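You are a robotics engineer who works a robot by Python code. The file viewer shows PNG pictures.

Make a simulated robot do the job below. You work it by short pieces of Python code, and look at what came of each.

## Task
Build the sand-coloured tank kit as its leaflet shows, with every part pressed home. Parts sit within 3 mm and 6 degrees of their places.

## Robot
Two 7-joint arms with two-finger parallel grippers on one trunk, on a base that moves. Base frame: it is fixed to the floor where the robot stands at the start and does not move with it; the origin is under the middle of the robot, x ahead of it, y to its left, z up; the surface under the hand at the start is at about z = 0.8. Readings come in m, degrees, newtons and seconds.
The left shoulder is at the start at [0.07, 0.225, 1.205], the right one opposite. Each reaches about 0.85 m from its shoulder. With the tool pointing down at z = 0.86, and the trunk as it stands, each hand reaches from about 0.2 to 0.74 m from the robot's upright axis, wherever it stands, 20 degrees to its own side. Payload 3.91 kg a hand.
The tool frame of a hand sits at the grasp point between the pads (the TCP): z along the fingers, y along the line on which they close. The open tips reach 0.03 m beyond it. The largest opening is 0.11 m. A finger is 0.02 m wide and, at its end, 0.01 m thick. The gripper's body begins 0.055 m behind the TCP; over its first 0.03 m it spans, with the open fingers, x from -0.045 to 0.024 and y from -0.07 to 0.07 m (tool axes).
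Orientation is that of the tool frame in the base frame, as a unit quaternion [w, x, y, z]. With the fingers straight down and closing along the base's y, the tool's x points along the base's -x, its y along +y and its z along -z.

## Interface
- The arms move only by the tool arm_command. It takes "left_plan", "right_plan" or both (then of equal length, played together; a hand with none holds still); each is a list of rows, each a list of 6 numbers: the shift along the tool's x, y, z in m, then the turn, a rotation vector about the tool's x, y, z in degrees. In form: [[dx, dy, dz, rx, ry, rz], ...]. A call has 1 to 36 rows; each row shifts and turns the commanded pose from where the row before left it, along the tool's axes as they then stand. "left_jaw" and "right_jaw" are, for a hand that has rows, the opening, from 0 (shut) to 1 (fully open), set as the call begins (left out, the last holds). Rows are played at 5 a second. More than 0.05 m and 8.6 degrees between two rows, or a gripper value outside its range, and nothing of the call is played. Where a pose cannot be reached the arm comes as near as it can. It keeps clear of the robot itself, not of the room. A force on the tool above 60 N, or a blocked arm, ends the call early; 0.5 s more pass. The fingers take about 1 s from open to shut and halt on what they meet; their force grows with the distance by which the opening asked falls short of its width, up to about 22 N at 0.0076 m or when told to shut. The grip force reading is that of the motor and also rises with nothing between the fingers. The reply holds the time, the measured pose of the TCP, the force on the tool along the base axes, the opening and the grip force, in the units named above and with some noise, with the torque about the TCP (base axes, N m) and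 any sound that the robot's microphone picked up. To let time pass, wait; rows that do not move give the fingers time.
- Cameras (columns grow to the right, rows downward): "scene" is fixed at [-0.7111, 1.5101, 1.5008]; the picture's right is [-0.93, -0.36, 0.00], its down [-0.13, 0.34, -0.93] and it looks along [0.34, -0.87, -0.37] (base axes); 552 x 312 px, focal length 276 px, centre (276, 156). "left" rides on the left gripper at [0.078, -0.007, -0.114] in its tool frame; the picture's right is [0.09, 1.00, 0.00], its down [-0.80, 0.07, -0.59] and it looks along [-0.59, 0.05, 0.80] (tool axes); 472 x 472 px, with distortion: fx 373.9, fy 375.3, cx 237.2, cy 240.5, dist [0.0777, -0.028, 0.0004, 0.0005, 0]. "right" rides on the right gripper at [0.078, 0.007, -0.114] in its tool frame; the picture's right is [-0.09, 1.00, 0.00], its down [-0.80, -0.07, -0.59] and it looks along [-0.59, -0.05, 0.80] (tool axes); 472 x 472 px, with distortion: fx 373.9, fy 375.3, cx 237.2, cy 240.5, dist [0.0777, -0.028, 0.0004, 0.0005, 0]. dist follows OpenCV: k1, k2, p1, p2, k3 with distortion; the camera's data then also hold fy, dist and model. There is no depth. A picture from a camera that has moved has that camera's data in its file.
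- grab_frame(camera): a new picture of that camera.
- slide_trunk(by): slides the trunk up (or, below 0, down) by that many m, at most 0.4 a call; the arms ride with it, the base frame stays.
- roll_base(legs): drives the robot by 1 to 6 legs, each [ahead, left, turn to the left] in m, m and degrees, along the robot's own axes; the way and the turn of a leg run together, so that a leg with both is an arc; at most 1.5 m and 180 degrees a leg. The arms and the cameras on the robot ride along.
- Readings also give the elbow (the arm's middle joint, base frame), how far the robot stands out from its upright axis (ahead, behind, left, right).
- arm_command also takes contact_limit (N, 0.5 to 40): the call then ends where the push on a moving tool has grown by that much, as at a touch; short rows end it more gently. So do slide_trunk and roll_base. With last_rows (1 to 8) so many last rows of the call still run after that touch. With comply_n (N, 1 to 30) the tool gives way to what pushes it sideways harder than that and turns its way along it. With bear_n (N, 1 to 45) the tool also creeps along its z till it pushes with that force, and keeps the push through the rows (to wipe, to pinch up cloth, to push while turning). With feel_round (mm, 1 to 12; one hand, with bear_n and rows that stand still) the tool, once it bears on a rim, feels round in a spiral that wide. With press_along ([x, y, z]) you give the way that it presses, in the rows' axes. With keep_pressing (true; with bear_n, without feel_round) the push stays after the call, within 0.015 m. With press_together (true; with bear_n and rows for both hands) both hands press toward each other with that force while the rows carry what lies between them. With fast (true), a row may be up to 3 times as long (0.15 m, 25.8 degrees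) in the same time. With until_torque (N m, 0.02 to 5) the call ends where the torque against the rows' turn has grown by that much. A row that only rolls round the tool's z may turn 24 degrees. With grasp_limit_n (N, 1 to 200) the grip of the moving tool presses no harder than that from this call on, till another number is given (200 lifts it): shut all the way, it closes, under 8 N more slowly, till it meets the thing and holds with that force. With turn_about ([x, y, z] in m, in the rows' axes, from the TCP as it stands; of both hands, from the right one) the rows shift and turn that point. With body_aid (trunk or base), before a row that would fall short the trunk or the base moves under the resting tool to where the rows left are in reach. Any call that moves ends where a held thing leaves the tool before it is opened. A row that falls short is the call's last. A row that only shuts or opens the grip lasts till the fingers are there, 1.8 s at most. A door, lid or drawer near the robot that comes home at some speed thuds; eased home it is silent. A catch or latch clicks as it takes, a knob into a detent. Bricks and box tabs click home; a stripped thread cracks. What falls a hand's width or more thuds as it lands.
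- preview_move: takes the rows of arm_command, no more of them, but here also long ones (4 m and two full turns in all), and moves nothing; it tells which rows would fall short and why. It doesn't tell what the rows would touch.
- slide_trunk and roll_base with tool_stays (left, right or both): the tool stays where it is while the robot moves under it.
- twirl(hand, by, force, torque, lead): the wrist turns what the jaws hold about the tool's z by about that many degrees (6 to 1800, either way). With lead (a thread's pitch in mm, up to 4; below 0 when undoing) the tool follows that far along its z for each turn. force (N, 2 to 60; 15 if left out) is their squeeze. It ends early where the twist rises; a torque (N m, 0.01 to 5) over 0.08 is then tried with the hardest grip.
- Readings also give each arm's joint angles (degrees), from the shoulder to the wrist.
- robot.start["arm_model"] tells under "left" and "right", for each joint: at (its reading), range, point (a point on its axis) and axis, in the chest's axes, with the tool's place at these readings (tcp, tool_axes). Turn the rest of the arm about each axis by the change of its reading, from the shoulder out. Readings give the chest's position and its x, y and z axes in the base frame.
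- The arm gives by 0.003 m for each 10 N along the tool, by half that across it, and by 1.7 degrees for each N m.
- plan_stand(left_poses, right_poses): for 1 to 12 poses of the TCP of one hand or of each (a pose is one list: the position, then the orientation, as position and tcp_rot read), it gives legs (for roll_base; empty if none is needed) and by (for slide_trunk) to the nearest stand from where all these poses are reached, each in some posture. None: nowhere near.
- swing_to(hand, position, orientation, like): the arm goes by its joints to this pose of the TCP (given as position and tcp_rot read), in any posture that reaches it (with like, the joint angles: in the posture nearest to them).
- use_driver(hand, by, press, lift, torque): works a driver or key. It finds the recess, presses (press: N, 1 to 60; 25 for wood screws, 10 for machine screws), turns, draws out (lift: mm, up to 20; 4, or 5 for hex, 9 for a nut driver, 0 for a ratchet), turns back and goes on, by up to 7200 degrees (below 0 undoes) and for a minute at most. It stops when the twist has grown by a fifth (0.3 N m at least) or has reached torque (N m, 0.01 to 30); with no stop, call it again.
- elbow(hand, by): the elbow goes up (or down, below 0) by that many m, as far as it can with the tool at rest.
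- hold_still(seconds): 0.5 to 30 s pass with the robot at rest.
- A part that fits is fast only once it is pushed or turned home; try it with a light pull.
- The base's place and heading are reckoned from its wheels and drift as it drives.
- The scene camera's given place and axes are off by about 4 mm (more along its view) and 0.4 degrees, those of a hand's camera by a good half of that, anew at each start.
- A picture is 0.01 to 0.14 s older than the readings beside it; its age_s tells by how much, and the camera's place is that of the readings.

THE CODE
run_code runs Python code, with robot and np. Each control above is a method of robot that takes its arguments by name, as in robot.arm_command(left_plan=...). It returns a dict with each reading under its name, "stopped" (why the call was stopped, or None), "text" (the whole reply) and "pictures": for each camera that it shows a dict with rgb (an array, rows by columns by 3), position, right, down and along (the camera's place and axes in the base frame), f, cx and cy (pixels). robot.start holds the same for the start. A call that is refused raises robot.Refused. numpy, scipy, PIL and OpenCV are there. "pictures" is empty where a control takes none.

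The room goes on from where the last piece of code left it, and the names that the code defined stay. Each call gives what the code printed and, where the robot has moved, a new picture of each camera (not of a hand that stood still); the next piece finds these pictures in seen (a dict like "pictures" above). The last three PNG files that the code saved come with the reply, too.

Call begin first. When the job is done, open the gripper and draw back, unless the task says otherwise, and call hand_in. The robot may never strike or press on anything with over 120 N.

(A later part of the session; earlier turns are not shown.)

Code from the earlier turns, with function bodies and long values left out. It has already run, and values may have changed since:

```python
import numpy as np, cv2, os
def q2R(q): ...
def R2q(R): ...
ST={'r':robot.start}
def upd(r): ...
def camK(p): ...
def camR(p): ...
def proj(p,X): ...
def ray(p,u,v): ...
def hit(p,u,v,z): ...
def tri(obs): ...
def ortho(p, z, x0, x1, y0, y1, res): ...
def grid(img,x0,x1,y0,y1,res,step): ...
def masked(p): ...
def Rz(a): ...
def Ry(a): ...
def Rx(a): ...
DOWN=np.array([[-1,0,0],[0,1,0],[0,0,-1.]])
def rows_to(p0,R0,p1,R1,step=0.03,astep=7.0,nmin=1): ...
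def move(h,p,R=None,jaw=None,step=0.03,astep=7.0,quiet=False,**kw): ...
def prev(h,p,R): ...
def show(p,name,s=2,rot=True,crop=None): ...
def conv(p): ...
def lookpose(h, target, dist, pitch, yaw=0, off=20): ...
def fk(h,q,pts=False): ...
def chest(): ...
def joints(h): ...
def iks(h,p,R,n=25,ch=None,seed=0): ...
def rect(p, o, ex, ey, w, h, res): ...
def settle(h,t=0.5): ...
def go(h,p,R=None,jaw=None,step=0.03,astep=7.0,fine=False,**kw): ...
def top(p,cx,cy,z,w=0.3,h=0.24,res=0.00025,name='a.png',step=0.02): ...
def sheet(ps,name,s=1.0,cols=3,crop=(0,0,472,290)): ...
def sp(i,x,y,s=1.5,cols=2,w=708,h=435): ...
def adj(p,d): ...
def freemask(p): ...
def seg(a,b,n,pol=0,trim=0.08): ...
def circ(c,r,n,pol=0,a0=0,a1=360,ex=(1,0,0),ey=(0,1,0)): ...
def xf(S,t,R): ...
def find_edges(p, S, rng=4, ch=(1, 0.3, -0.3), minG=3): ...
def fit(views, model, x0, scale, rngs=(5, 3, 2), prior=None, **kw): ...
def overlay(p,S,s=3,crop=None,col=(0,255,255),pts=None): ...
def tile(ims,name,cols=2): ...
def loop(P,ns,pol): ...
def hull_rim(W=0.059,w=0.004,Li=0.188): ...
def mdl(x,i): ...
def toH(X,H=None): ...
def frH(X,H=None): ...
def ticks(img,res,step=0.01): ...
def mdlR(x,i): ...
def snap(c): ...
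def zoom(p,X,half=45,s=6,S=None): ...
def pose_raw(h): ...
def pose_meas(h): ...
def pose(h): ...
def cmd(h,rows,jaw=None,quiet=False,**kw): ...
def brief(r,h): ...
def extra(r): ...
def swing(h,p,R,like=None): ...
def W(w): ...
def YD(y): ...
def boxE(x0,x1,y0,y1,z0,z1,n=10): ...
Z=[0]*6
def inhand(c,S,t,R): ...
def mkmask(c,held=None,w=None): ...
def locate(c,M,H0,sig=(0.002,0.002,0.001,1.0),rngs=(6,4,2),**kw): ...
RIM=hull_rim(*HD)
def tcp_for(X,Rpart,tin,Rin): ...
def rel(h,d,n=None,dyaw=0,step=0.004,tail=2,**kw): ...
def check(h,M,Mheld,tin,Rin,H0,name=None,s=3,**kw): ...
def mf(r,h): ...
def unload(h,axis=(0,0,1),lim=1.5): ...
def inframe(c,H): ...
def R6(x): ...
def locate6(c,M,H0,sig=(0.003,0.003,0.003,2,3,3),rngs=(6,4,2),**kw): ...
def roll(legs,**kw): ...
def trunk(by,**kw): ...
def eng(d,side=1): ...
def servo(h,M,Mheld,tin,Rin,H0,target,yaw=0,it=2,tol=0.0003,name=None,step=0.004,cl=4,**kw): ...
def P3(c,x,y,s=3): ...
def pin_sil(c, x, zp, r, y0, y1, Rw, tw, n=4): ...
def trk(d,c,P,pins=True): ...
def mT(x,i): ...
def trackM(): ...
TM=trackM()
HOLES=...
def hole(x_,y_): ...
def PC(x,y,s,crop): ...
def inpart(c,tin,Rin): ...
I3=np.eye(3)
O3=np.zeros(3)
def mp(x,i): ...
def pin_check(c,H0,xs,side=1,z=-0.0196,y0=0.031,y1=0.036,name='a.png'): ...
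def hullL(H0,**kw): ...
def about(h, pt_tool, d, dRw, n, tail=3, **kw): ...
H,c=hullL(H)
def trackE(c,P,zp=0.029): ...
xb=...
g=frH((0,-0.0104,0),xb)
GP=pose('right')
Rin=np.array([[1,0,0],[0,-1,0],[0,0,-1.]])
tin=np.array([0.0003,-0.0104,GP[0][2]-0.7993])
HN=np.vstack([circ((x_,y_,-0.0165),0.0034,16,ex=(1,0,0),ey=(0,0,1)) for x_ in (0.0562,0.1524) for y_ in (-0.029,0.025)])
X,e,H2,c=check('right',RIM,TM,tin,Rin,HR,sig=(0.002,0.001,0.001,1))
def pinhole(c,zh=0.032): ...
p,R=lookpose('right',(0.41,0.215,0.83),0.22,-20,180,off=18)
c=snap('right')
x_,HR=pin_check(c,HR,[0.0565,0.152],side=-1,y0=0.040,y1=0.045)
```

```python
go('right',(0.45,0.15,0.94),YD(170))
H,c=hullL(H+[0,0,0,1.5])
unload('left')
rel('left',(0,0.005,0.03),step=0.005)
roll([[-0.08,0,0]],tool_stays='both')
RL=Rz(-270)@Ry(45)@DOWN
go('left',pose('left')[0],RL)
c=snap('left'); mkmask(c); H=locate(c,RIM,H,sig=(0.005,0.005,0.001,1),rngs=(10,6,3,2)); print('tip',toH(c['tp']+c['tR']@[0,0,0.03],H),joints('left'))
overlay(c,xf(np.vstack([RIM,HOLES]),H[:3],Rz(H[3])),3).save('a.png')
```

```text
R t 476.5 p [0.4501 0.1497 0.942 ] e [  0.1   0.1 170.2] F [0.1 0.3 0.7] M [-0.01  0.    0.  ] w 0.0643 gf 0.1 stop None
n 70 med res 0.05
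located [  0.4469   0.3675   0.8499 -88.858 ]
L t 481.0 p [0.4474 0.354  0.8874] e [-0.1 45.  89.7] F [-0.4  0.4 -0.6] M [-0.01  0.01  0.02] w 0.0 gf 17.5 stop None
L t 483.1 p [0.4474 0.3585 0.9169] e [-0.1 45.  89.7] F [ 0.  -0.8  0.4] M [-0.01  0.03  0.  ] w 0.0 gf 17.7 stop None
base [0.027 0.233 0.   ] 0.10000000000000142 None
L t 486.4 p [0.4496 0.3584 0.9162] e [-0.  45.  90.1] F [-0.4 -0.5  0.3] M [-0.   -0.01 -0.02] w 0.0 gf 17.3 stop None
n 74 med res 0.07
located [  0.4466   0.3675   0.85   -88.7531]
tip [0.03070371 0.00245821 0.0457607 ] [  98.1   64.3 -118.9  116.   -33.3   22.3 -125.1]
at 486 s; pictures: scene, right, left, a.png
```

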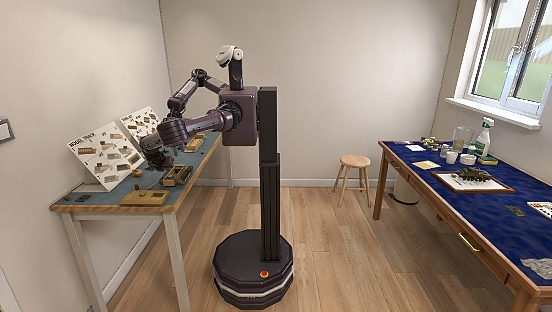

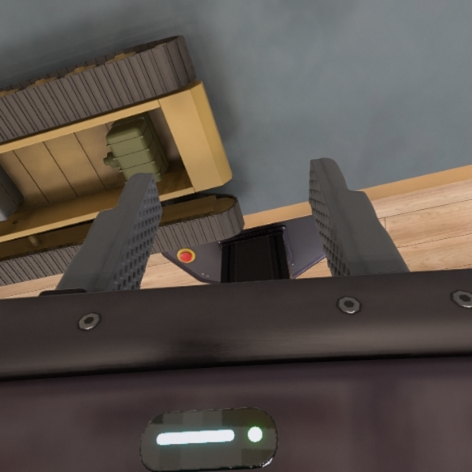

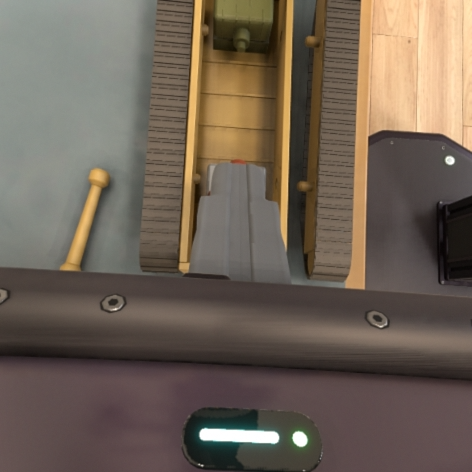

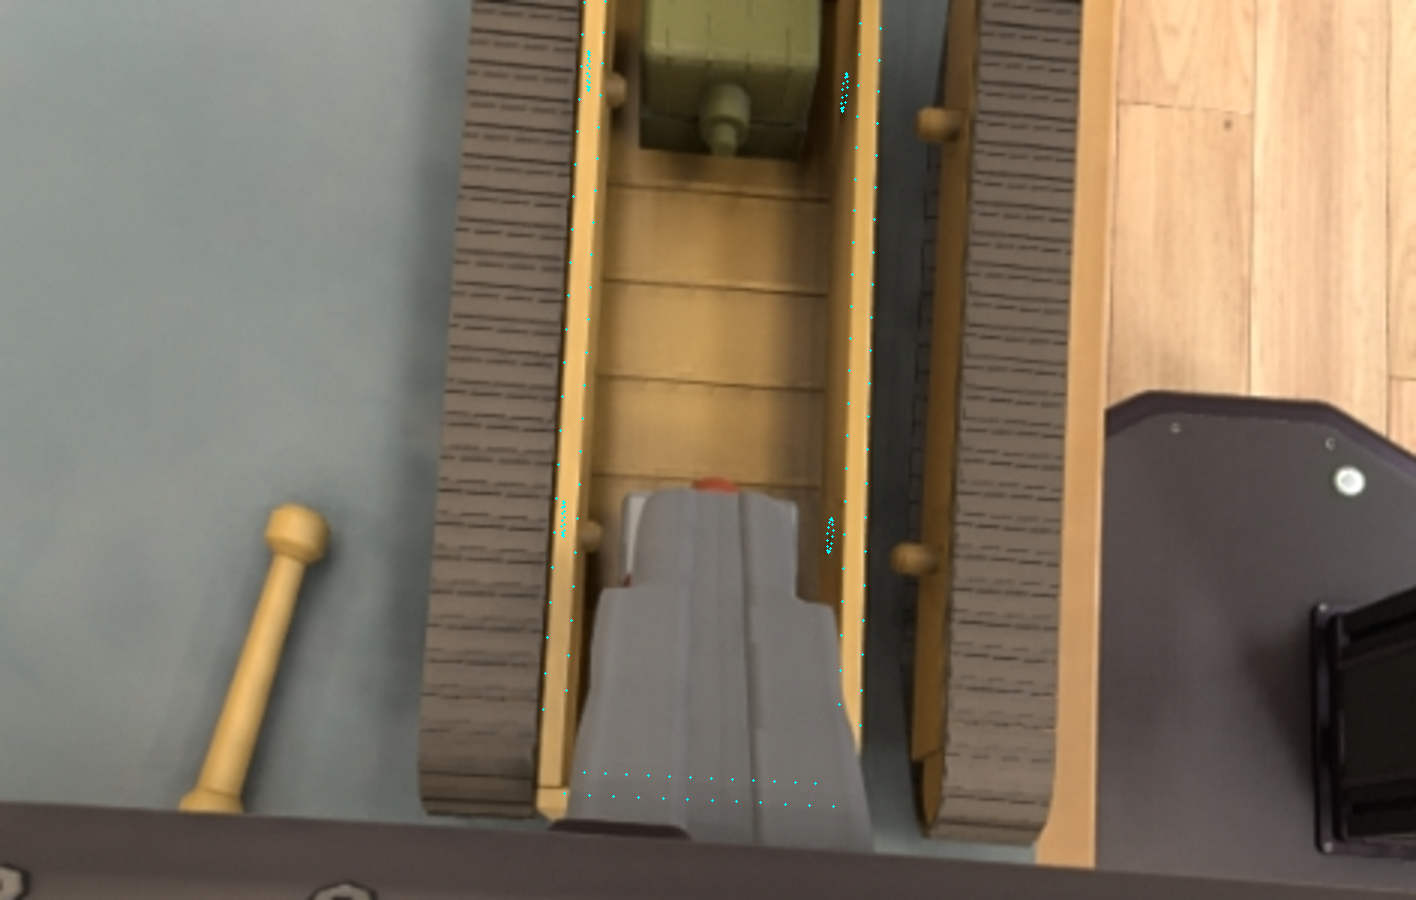

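```python
upd(robot.hold_still(seconds=0.5)); brief(ST['r'],'left'); brief(ST['r'],'right')
H[1]=0.3705
rel('left',(-0.002,-0.001,-0.023),contact_limit=3)
r=rel('left',(0,0,-0.012),step=0.001,contact_limit=3)
dn=[float(x) for x in pose('left')[1].T@[0,0,-1]]
r=cmd('left',[Z]*12,bear_n=22,press_along=dn,keep_pressing=True)
H,c=hullL(H); print(H)
cr=snap('right'); mkmask(cr); HR=locate(cr,RIM,[0.447,0.371,0.847,-88.8],sig=(0.004,0.004,0.001,1),rngs=(8,5,3,2))
pN=frH((0.165,0.0505+0.010+0.005,0),HR); pN[2]=0.7993+0.03+0.012
go('right',(pN[0],pN[1],0.92),YD(180),jaw=0)
r=go('right',pN,YD(180),step=0.008,contact_limit=3)
for i in range(8):
    err=H[3]+90.35
    if err<0.2: break
    r=rel('right',(-min(0.004,max(0.001,np.radians(err)*0.14*0.8)),0,0),step=0.001,contact_limit=6)
    H,c=hullL(H)
sheet([c,snap('right')],'a.png',1.5,2)
```

```text
L t 486.9 p [0.4496 0.3584 0.9162] e [-0.  45.  90.1] F [-0.5  0.3  0.3] M [ 0.02 -0.02  0.  ] w 0.0 gf 17.8 stop None
R t 486.9 p [0.4518 0.1506 0.9404] e [  0.1   0.1 170.1] F [ 1.  -0.5 -0.1] M [-0.05 -0.04  0.  ] w 0.0643 gf 0.0 stop None
L t 488.7 p [0.4475 0.3575 0.8928] e [-0.  45.  90.1] F [-0.1 -0.3  0.6] M [-0.04 -0.01  0.  ] w 0.0 gf 17.4 stop None
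L t 490.9 p [0.4484 0.3575 0.8869] e [ 0.  44.9 90.1] F [ 0.5  0.9 -0.3] M [-0.   -0.03  0.03] w 0.0 gf 17.3 stop stopped in row 8 (left hand): the force on the tool changed by as much as was asked; the commanded pose now lies on the row's line, as far along as the tool got
   > stopped in row 8 (left hand): the force on the tool changed by as much as was asked; the commanded pose now lies on the row's line, as far along as the tool got
L t 493.6 p [0.4494 0.3561 0.8847] e [-0.9 46.1 89.3] F [-0.1 -1.1 20.9] M [-0.34  0.01  0.04] w 0.0 gf 17.5 stop None
n 72 med res 0.06
located [  0.4452   0.3705   0.8486 -88.7709]
[  0.44520621   0.37048778   0.84855375 -88.77088016]
n 62 med res 0.06
located [  0.448    0.3714   0.8479 -88.7834]
R t 495.0 p [0.5166 0.2084 0.9203] e [  0.  -0. 180.] F [-0.3  0.1 -0.8] M [-0.01  0.01  0.01] w 0.0 gf 16.9 stop None
R t 498.9 p [0.5152 0.2056 0.8422] e [  0.    0.  179.9] F [ 0.2  0.  -0.7] M [ 0.01 -0.03  0.  ] w 0.0 gf 17.7 stop None
R t 500.2 p [0.5125 0.2056 0.8421] e [  0.    0.  179.9] F [-0.2  0.3 -0.1] M [ 0.01 -0.01  0.01] w 0.0 gf 17.4 stop None
n 72 med res 0.09
located [  0.4451   0.3705   0.8485 -88.7809]
R t 501.6 p [0.5096 0.2059 0.842 ] e [  0.   -0.  179.9] F [ 2.  -1.   0.3] M [0.01 0.01 0.06] w 0.0 gf 17.1 stop None
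n 73 med res 0.06
located [  0.4453   0.3705   0.8485 -89.4558]
R t 502.6 p [0.5084 0.2061 0.8418] e [  0.   -0.  179.9] F [ 1.5 -0.7  1.3] M [-0.01  0.03  0.03] w 0.0 gf 17.2 stop None
n 72 med res 0.08
located [  0.4455   0.3705   0.8483 -90.1229]
R t 503.6 p [0.5076 0.2061 0.842 ] e [  0.   -0.  179.9] F [1.1 0.2 0. ] M [-0.01 -0.04 -0.02] w 0.0 gf 16.6 stop None
n 72 med res 0.06
located [  0.4455   0.3705   0.8485 -90.74  ]
at 504 s; pictures: scene, right, left, a.png
```

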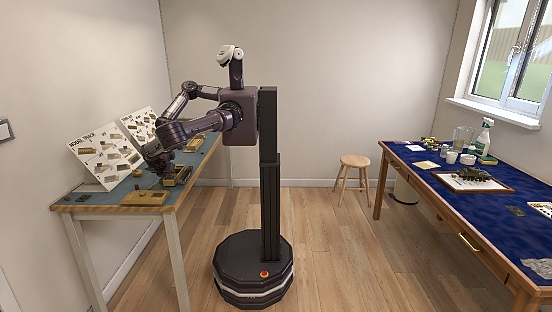

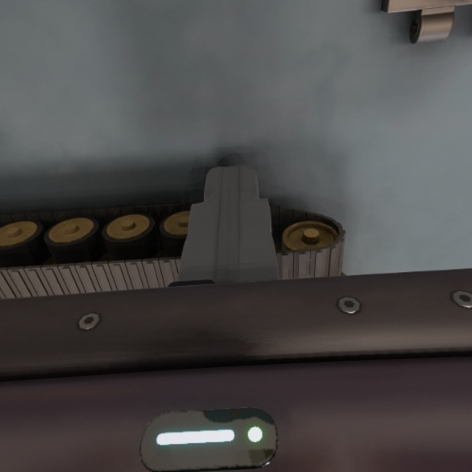

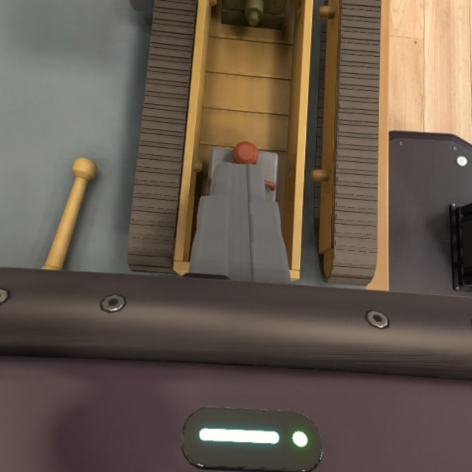

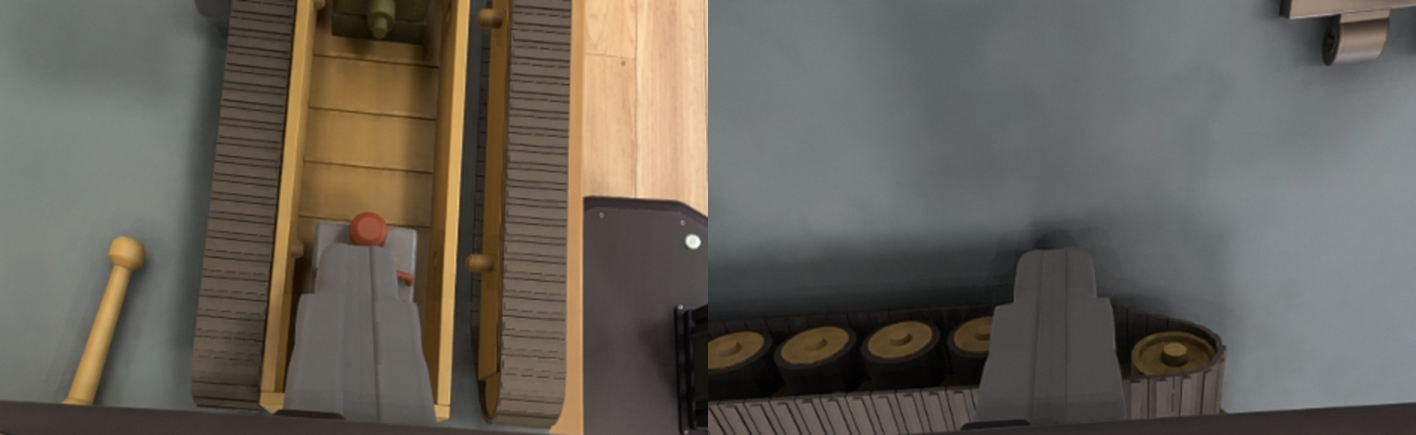

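```python
rel('right',(0.005,0,0))
rel('right',(0,0,0.08),step=0.012)
p,R=lookpose('right',(0.41,0.225,0.83),0.23,-18,180,off=18); print(p)
go('right',p,R,jaw=W(0.064))
c=snap('right')
x_,HR=pin_check(c,[0.448,0.3714,0.8475,-90.7],[0.0565,0.152],side=-1,y0=0.040,y1=0.045)
overlay(c,xf(RIM,HR[:3],Rz(HR[3])),3).save('b.png')
```

```text
R t 504.5 p [0.5123 0.2063 0.842 ] e [  0.   -0.  179.9] F [-0.7 -0.6 -0.6] M [ 0.01 -0.   -0.01] w 0.0 gf 16.8 stop None
R t 506.5 p [0.5123 0.2061 0.9215] e [ -0.    0.  179.9] F [-0.1  1.   0.9] M [0.04 0.   0.04] w 0.0 gf 17.1 stop None
[0.37104553 0.232      0.92747623]
R t 508.2 p [0.3704 0.2313 0.9272] e [  -0.1   18.1 -179.8] F [0.  0.  0.1] M [-0.01  0.04 -0.01] w 0.0643 gf 0.1 stop None
n 61 med res 0.07
located [  0.4498   0.3723   0.847  -90.7352]
n 20 med res 0.13
pin x [ 58.15 154.12]
at 508 s; pictures: scene, right, a.png, b.png
```

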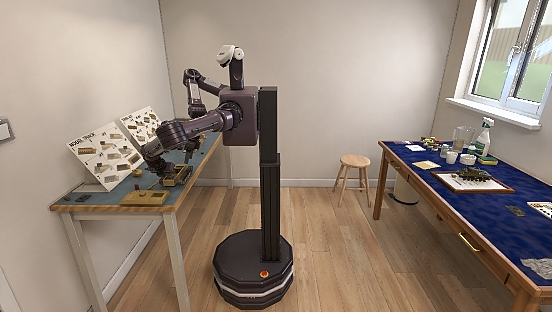

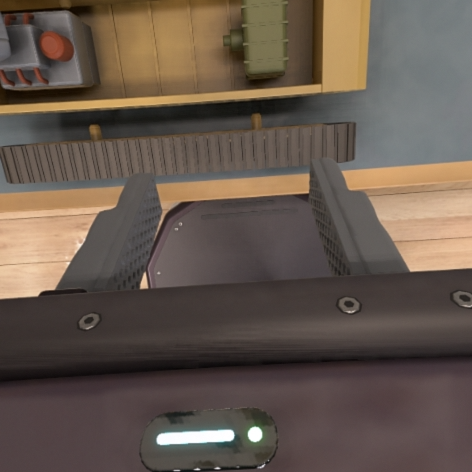

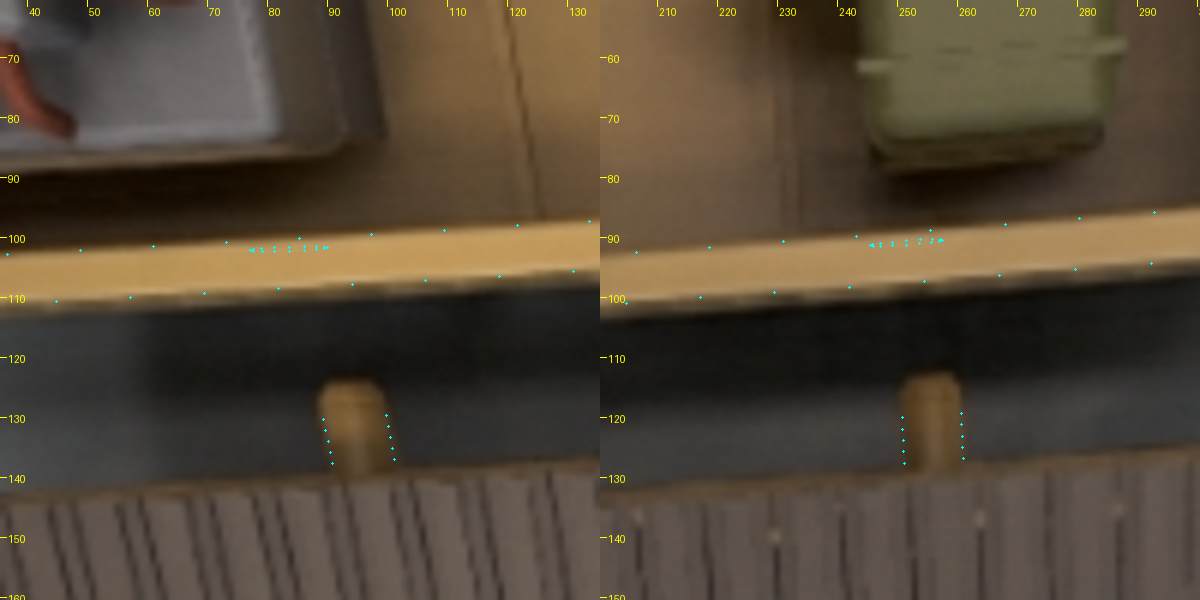

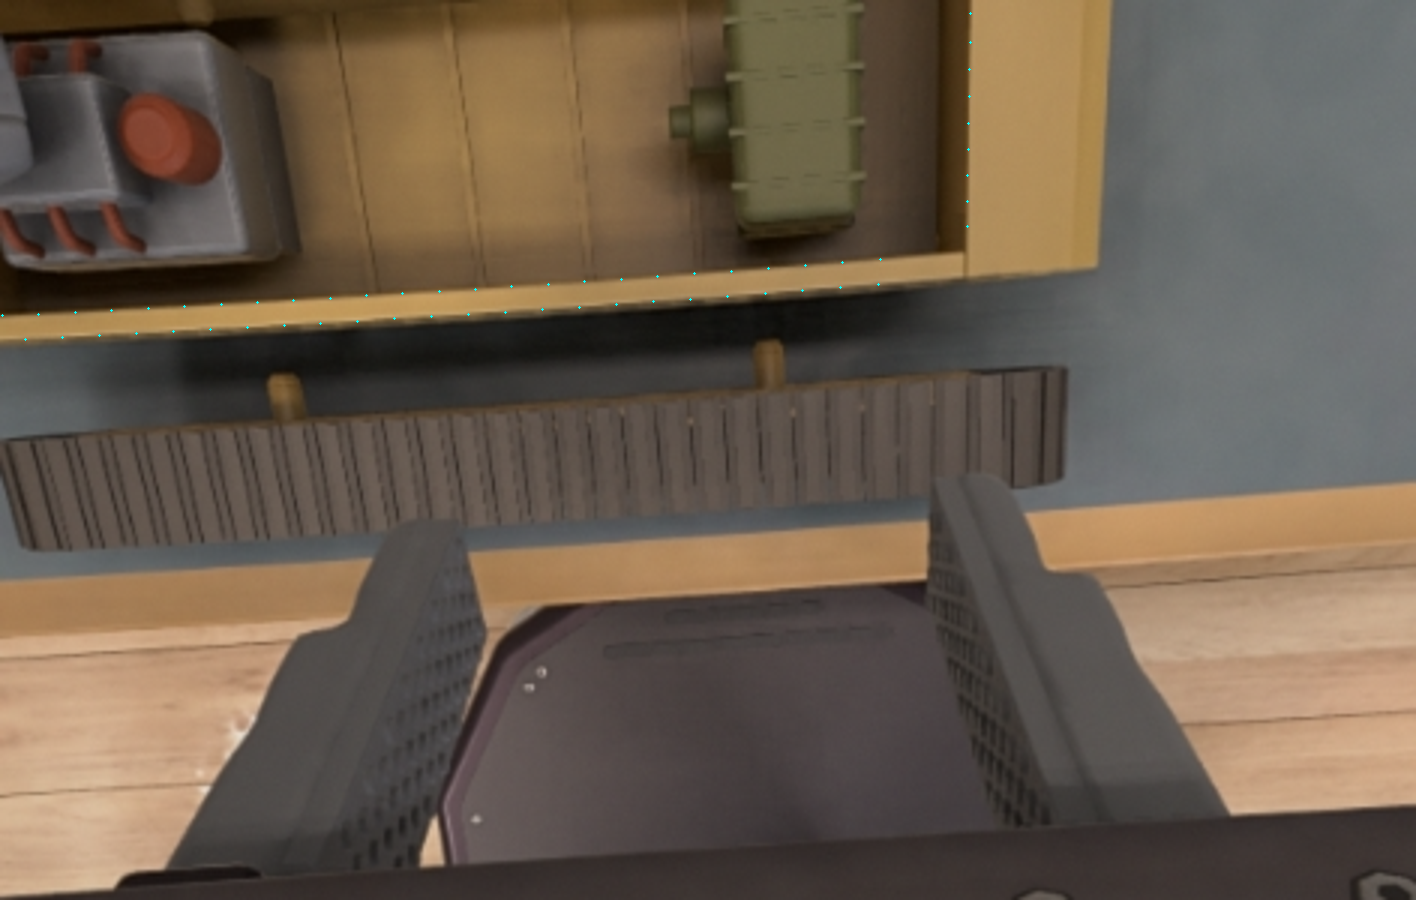

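```python
cl=snap('left'); mkmask(cl); HLq=locate(cl,RIM,H,sig=(0.002,0.0001,0.001,1)); 
def pinL(x0):
    c=snap('left'); q=inframe(c,HLq); q['position']=inframe(cl,HLq)['position']; q['mask']=cl['mask']
    f=lambda x,i:(q,np.vstack([pin_sil(q,x[0],-0.0196,0.0029,-0.045,-0.040,I3,O3,6)])*[1,1,1,1,1,1,0])
    return fit(1,f,[x0],[0.001],(4,2),ch=(1,0,-1),minG=1.5)[0],c
xl0,_=pinL(0.057); print(xl0); goal=xl0-0.00185
pN=frH((0.2108+0.010+0.004,-0.0575,0),HR); pN[2]=0.7993+0.03+0.012
go('right',(pN[0],pN[1]-0.003,0.92),YD(179.3),jaw=0)
r=go('right',pN,YD(179.3),step=0.008,contact_limit=3)
xl=xl0
for i in range(10):
    if xl-goal<0.0003: break
    d=0.0012 if abs(xl-xl0)<0.0002 else max(0.0004,0.8*(xl-goal))
    rel('right',(0,d,0),step=0.0006,quiet=True)
    xl,c=pinL(xl); print(round((xl-goal)*1000,2))
rel('right',(0,-0.005,0))
sheet([c,snap('right')],'a.png',1.5,2)
```

```text
n 72 med res 0.04
located [  0.4455   0.3705   0.8486 -90.7398]
n 11 med res 0.14
0.058289825045920216
R t 509.6 p [0.3887 0.1458 0.9203] e [  0.   -0.1 179.3] F [0.6 0.3 0. ] M [ 0.01 -0.01 -0.05] w 0.0002 gf 17.8 stop None
R t 513.4 p [0.3901 0.1486 0.8409] e [  0.   -0.  179.3] F [-0.2  0.2  0.2] M [ 0.04 -0.01  0.02] w 0.0002 gf 17.1 stop None
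n 11 med res 0.22
2.17
n 11 med res 0.14
2.1
n 10 med res 0.15
-0.05
R t 517.6 p [0.3905 0.1478 0.8412] e [  0.1  -0.  179.3] F [-0.6 -0.1  0.7] M [0.02 0.02 0.05] w 0.0002 gf 17.7 stop None
at 518 s; pictures: scene, right, a.png
```

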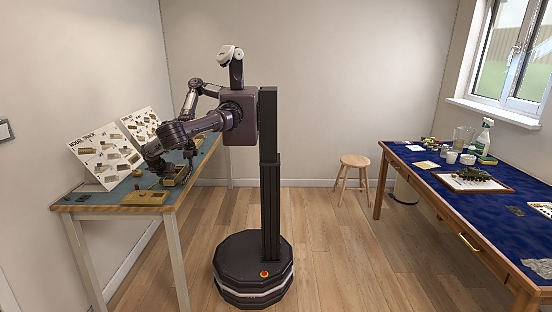

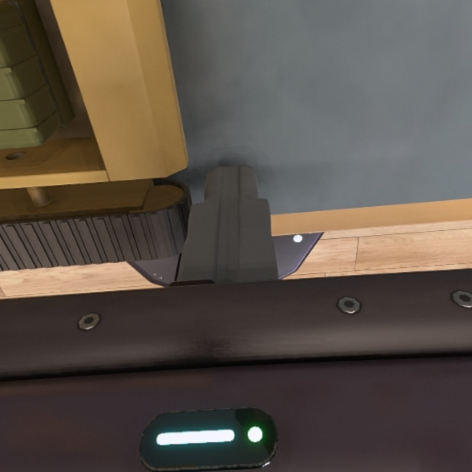

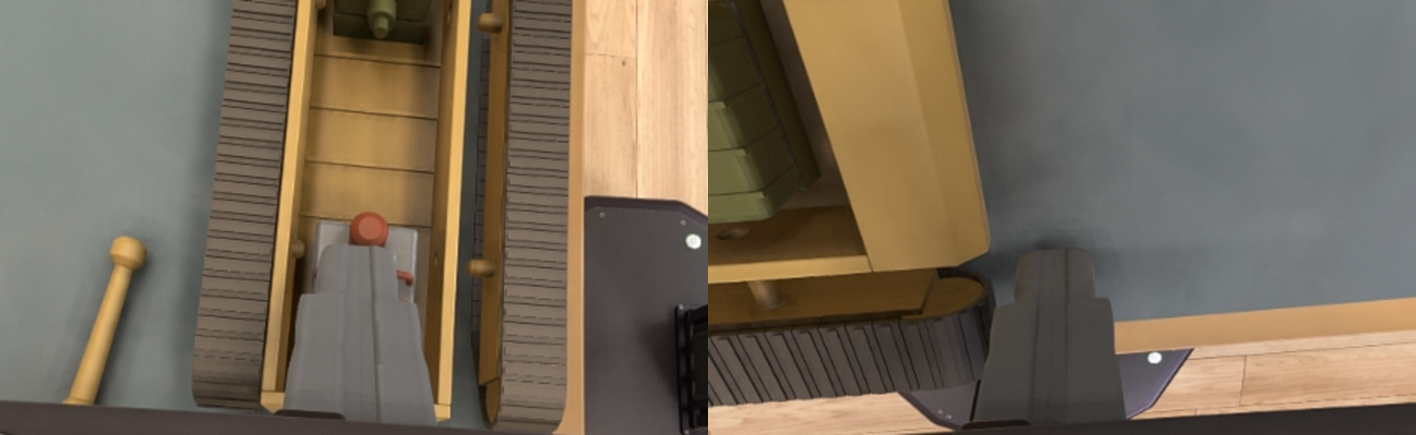

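```python
rel('right',(0,0,0.07),step=0.012)
RP=Rz(179.3)@Ry(7)@DOWN
edge=frH((0.1166,-0.073,0),HR); edge[2]=0.7993+0.0042
pP=edge-RP@[0.01,0,0.03]; print(pP)
go('right',pP+[-0.003,0,0.075],RP,jaw=W(0.039))
r=go('right',pP,RP,step=0.005,contact_limit=3)
L=[]; H,c=hullL(H); y0=H[3]
if not r['stopped']:
  for i in range(6):
    r=rel('right',(0.003,0,0),step=0.001,tail=3,contact_limit=2.5)
    H,c=hullL(H); L.append(c)
    if r['stopped'] or abs(H[3]-y0)>0.3: break
tile([overlay(k,None,2.3,(210,0,410,290)) for k in L],'a.png',3)
```

```text
R t 519.4 p [0.3906 0.1479 0.9112] e [  0.1   0.  179.3] F [ 0.5 -0.5 -0.2] M [ 0.01  0.01 -0.01] w 0.0002 gf 17.3 stop None
[0.36171094 0.2568238  0.83205769]
R t 520.9 p [0.3583 0.257  0.9067] e [  0.3   7.1 179.3] F [-0.9 -0.6 -0.2] M [ 0.02 -0.01  0.04] w 0.0392 gf 0.1 stop None
R t 524.4 p [0.3617 0.257  0.8316] e [ -0.1   7.  179.3] F [ 0.5  1.  -0.3] M [ 0.04  0.01 -0.02] w 0.0392 gf 0.1 stop None
n 71 med res 0.04
located [  0.4457   0.3705   0.8485 -90.7526]
R t 526.1 p [0.3649 0.2573 0.8317] e [ -0.2   7.  179.3] F [0.  0.1 0.1] M [ 0.02 -0.02  0.01] w 0.0392 gf 0.0 stop None
n 71 med res 0.04
located [  0.4457   0.3705   0.8485 -90.7562]
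R t 527.7 p [0.3678 0.2575 0.8318] e [ -0.2   7.  179.3] F [-0.6 -0.1  0.3] M [-0.01  0.01  0.03] w 0.0392 gf 0.0 stop None
n 71 med res 0.04
located [  0.4457   0.3705   0.8485 -90.7586]
R t 529.3 p [0.3702 0.2574 0.832 ] e [ -0.2   7.  179.3] F [ 0.5 -1.2 -0.1] M [ 0.03 -0.03  0.  ] w 0.0392 gf 0.1 stop None
n 71 med res 0.04
located [  0.4457   0.3705   0.8485 -90.7568]
R t 530.9 p [0.3728 0.2569 0.8318] e [ -0.2   7.  179.3] F [-0.   0.2  0.3] M [ 0.01 -0.04 -0.01] w 0.0392 gf 0.1 stop None
n 71 med res 0.04
located [  0.4456   0.3705   0.8485 -90.7566]
R t 532.5 p [0.376  0.2571 0.8319] e [ -0.2   7.  179.3] F [ 0.1 -0.1  0.4] M [ 0.01 -0.    0.02] w 0.0392 gf 0.0 stop None
n 71 med res 0.06
located [  0.4457   0.3705   0.8484 -90.7491]
R t 533.9 p [0.3774 0.2566 0.8315] e [ -0.2   7.  179.3] F [-0.8  0.3  0.3] M [ 0.01  0.02 -0.02] w 0.0392 gf 0.1 stop stopped in row 4 (right hand): the force on the tool changed by as much as was asked; the commanded pose now lies on the row's line, as far along as the tool got
   > stopped in row 4 (right hand): the force on the tool changed by as much as was asked; the commanded pose now lies on the row's line, as far along as the tool got
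n 71 med res 0.05
located [  0.4457   0.3705   0.8485 -90.7437]
at 534 s; pictures: scene, right, a.png
```

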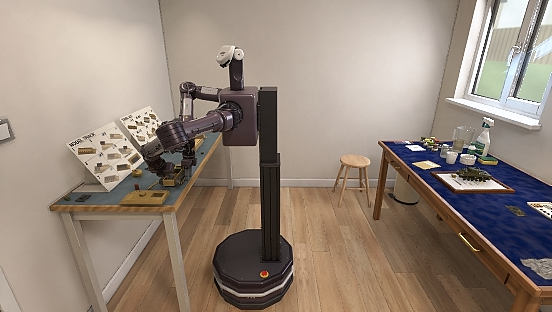

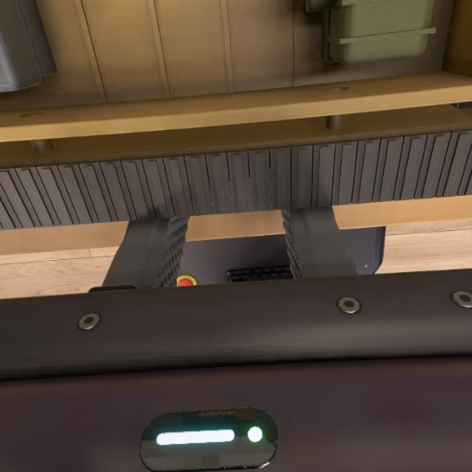

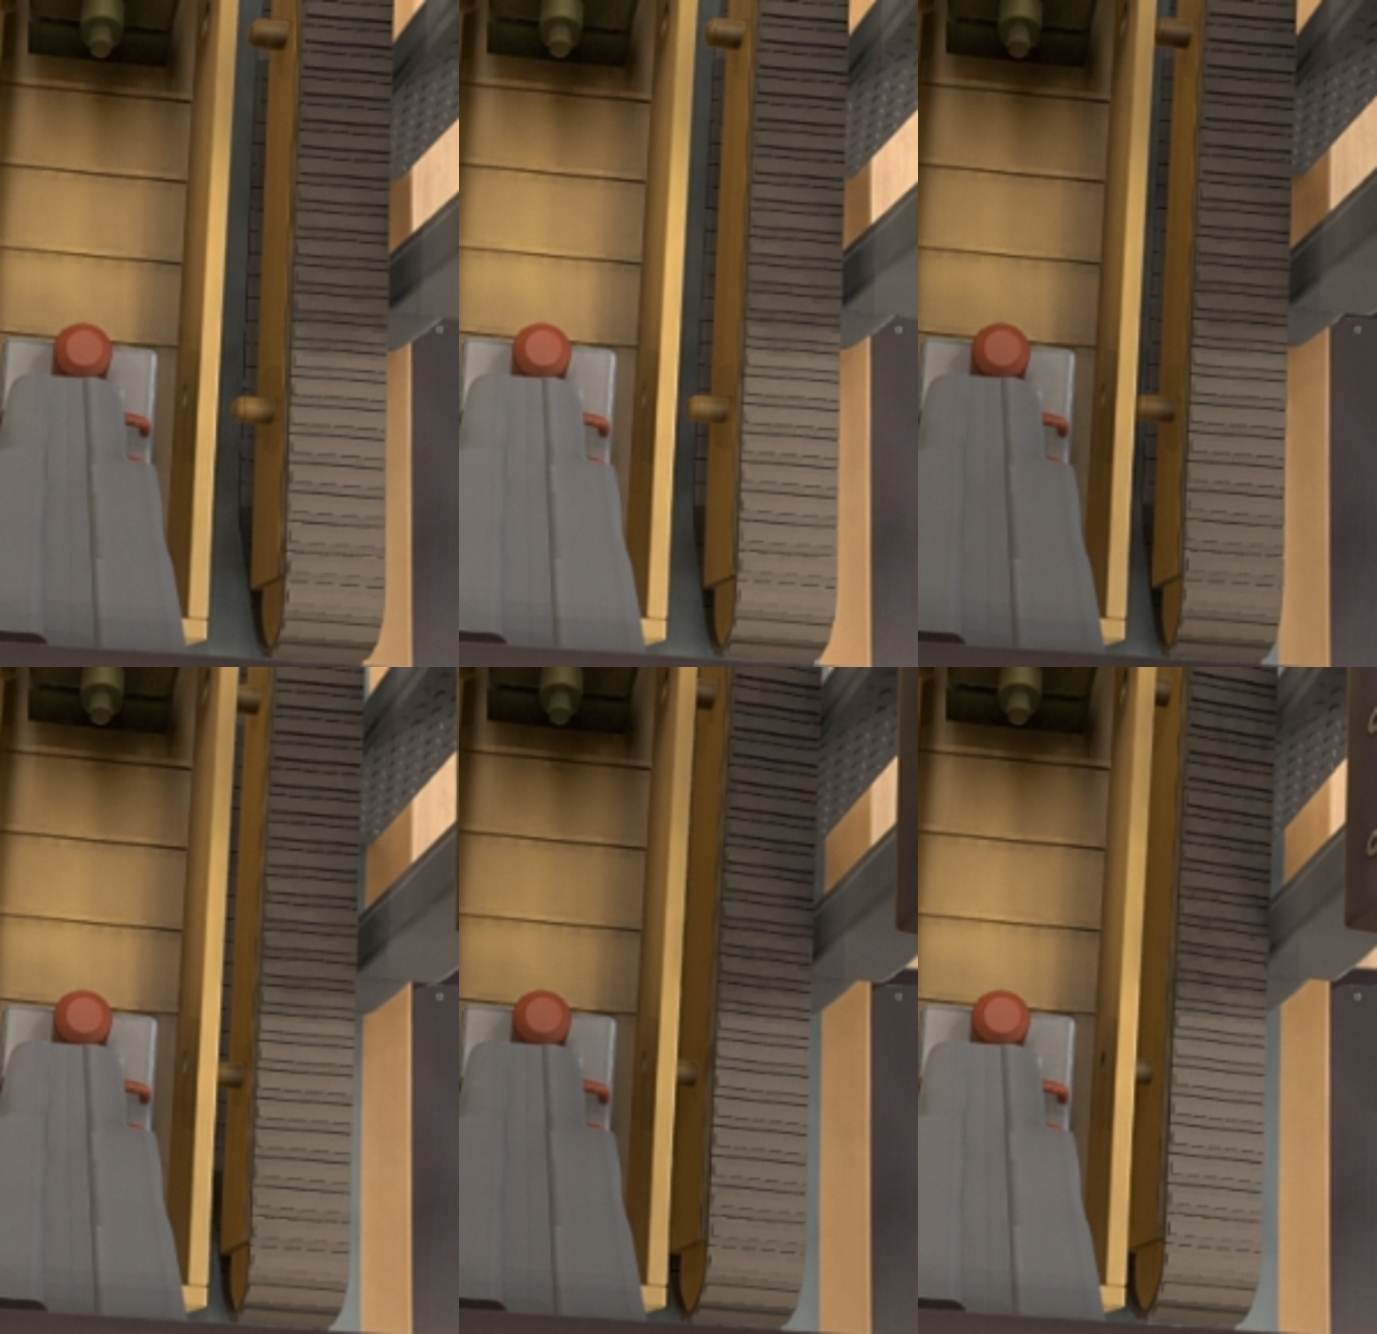

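```python
L=[]
rel('right',(0,0,0.0004))
for i in range(3):
    r=rel('right',(0.0014,0,0),step=0.0007,tail=4,contact_limit=3); print(mf(r,'right'))
    H,c=hullL(H); L.append(c)
    if r['stopped'] or abs(H[3]-y0)>0.3: break
tile([overlay(k,None,2.3,(210,0,410,290)) for k in L],'a.png',3)
```

```text
R t 534.5 p [0.3774 0.2568 0.8321] e [ -0.2   7.  179.3] F [-0.7  0.5  0. ] M [-0.02 -0.02  0.  ] w 0.0392 gf 0.0 stop None
R t 536.1 p [0.3785 0.2568 0.8318] e [ -0.2   7.  179.3] F [-1.1  0.5 -0.2] M [ 0.01  0.01 -0.01] w 0.0392 gf 0.2 stop None
[-0.11  0.04  0.06]
n 71 med res 0.04
located [  0.4457   0.3705   0.8485 -90.7446]
R t 537.7 p [0.3798 0.2569 0.832 ] e [ -0.2   7.  179.3] F [0.3 0.2 0.4] M [ 0.06 -0.    0.03] w 0.0392 gf 0.0 stop None
[ 0.08  0.25 -0.13]
n 71 med res 0.04
located [  0.4457   0.3705   0.8485 -90.7376]
R t 539.3 p [0.3815 0.257  0.8318] e [ -0.2   7.  179.3] F [-1.4  0.6  0. ] M [0.01 0.02 0.03] w 0.0392 gf 0.1 stop None
[-0.2   0.31 -0.16]
n 70 med res 0.06
located [  0.4471   0.3705   0.8507 -90.7964]
at 539 s; pictures: scene, right, a.png
```

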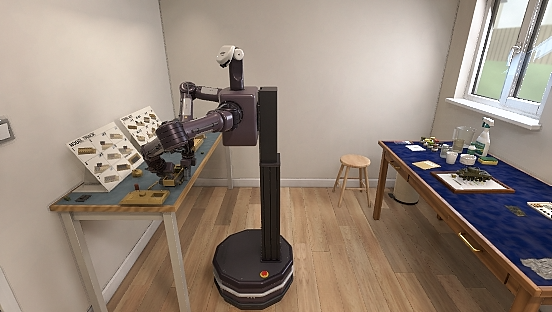

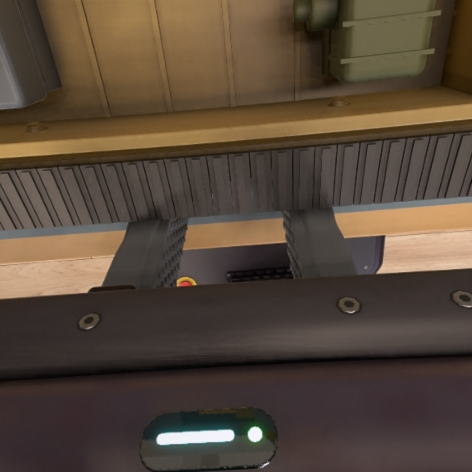

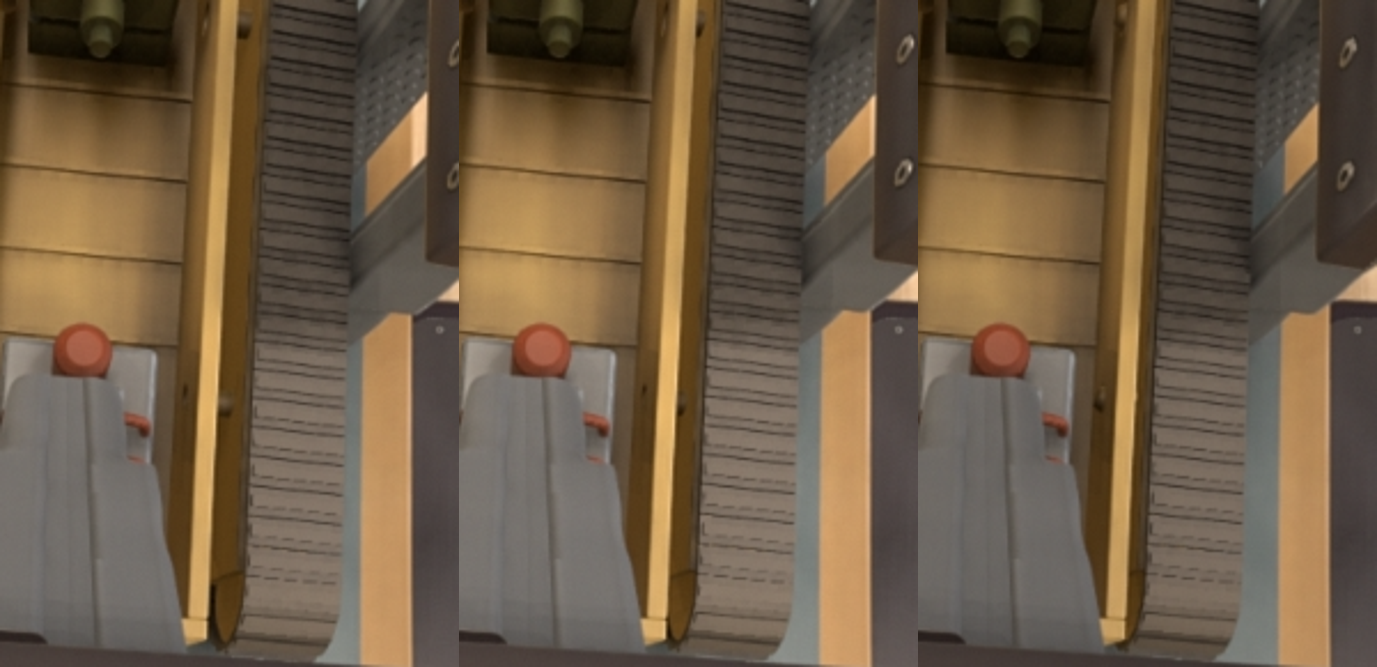

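```python
for i in range(3):
    r=about('right',(0.01,0,0.03),(0.0002,0,0),Ry(2.3),4,contact_limit=3)
    H,c=hullL(H)
    if r['stopped'] or abs(H[3]-y0)>0.3: break
L=[c]
rel('right',(-0.007,0,0),step=0.001)
rel('right',(0,0,0.075),step=0.01)
go('right',(0.40,0.20,0.915),YD(179.3))
go('right',(0.41,0.19,0.915),YD(89.3),jaw=W(0.042))
RQ=Rz(89.3)@Ry(-12)@DOWN
tipc=frH((0.108,-0.0378,-0.022),HR); pQ=tipc-RQ@[0,0,0.03]
go('right',pQ+[0,0,0.04],RQ,contact_limit=5)
cr=snap('right'); mkmask(cr); Hq=locate(cr,RIM,HR,sig=(0.002,0.0002,0.001,1))
X=toH(cr['tp']+cr['tR']@[0,0,0.03],Hq); print(X)
r=rel('right',Rz(Hq[3])@(np.array([0.108,-0.0378,-0.022])-X),step=0.004,contact_limit=4)
r=cmd('right',[Z]*2,jaw=W(0.032))
r=cmd('right',[Z]*10,jaw=0); print('left',mf(r,'left'))
H,c=hullL(H); L.append(c); cr1=snap('right')
r=cmd('right',[Z]*6,jaw=W(0.038))
H,c=hullL(H); L.append(c); cr2=snap('right')
tile([overlay(k,None,2.3,(210,0,410,290)) for k in L]+[overlay(k,None,2.3,(130,0,330,290)) for k in (cr1,cr2)],'a.png',3)
```

```text
R t 540.9 p [0.383  0.257  0.8322] e [ -0.2   4.7 179.2] F [ 0.1 -1.  -0.2] M [ 0.03 -0.01  0.01] w 0.0392 gf 0.0 stop None
n 70 med res 0.05
located [  0.4472   0.3705   0.8507 -90.7964]
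R t 542.5 p [0.3849 0.2567 0.835 ] e [ -0.    2.7 179.2] F [-1.2 -0.4  0.4] M [-0.03 -0.04  0.04] w 0.0392 gf 0.0 stop None
n 70 med res 0.05
located [  0.4471   0.3705   0.8508 -90.7993]
R t 544.0 p [0.3852 0.2562 0.8349] e [ -0.3   0.7 179.4] F [-1.1  1.   0. ] M [0.05 0.01 0.01] w 0.0392 gf 0.1 stop stopped in row 5 (right hand): the force on the tool changed by as much as was asked; the commanded pose now lies on the row's line, as far along as the tool got
   > heard: snap
   > stopped in row 5 (right hand): the force on the tool changed by as much as was asked; the commanded pose now lies on the row's line, as far along as the tool got
n 70 med res 0.04
located [  0.4472   0.3705   0.8508 -90.5323]
R t 546.0 p [0.3781 0.2566 0.8345] e [ -0.3   0.7 179.4] F [-0.2  0.7  0.6] M [-0.   -0.01  0.  ] w 0.0392 gf 0.1 stop None
R t 548.1 p [0.3776 0.2566 0.9101] e [ -0.2   0.7 179.4] F [ 0.7  0.5 -0.6] M [ 0.02 -0.04  0.03] w 0.0392 gf 0.0 stop None
R t 549.2 p [0.3998 0.2002 0.9147] e [ -0.1   0.1 179.4] F [-0.  -0.9  0.1] M [-0.02 -0.02 -0.04] w 0.0392 gf 0.0 stop None
R t 552.3 p [0.41   0.1902 0.9142] e [-0.   0.2 89.3] F [-0.  -0.6 -0.7] M [-0.02 -0.02  0.05] w 0.0419 gf 0.1 stop None
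R t 555.7 p [0.4112 0.258  0.8947] e [  0.1 -12.   89.2] F [ 0.1 -1.   0.7] M [ 0.02 -0.02 -0.03] w 0.0419 gf 0.2 stop None
n 78 med res 0.07
located [  0.4499   0.3723   0.8472 -90.499 ]
[ 0.10836692 -0.03567432  0.0181857 ]
R t 558.5 p [0.4097 0.2586 0.8547] e [  0.1 -12.   89.1] F [ 0.7  0.2 -0.7] M [ 0.02 -0.02  0.01] w 0.0419 gf 0.0 stop None
R t 559.3 p [0.4095 0.2584 0.8547] e [  0.2 -12.2  89.1] F [-0.8 -0.1  0.3] M [-0.01 -0.01  0.  ] w 0.032 gf 0.2 stop None
R t 566.3 p [0.4096 0.2587 0.8545] e [  0.2 -12.2  89.2] F [-0.4 -0.7 -0.6] M [0.15 0.06 0.12] w 0.0254 gf 21.9 stop None
left [ 0.18 -0.03 22.36]
n 65 med res 0.06
located [  0.4475   0.3705   0.8509 -90.5561]
R t 569.6 p [0.4097 0.2587 0.8548] e [  0.1 -12.2  89.3] F [ 0.  -0.2 -0.2] M [0.   0.   0.02] w 0.0382 gf 0.0 stop None
n 70 med res 0.05
located [  0.4475   0.3705   0.8508 -90.5357]
at 570 s; pictures: scene, right, a.png
```

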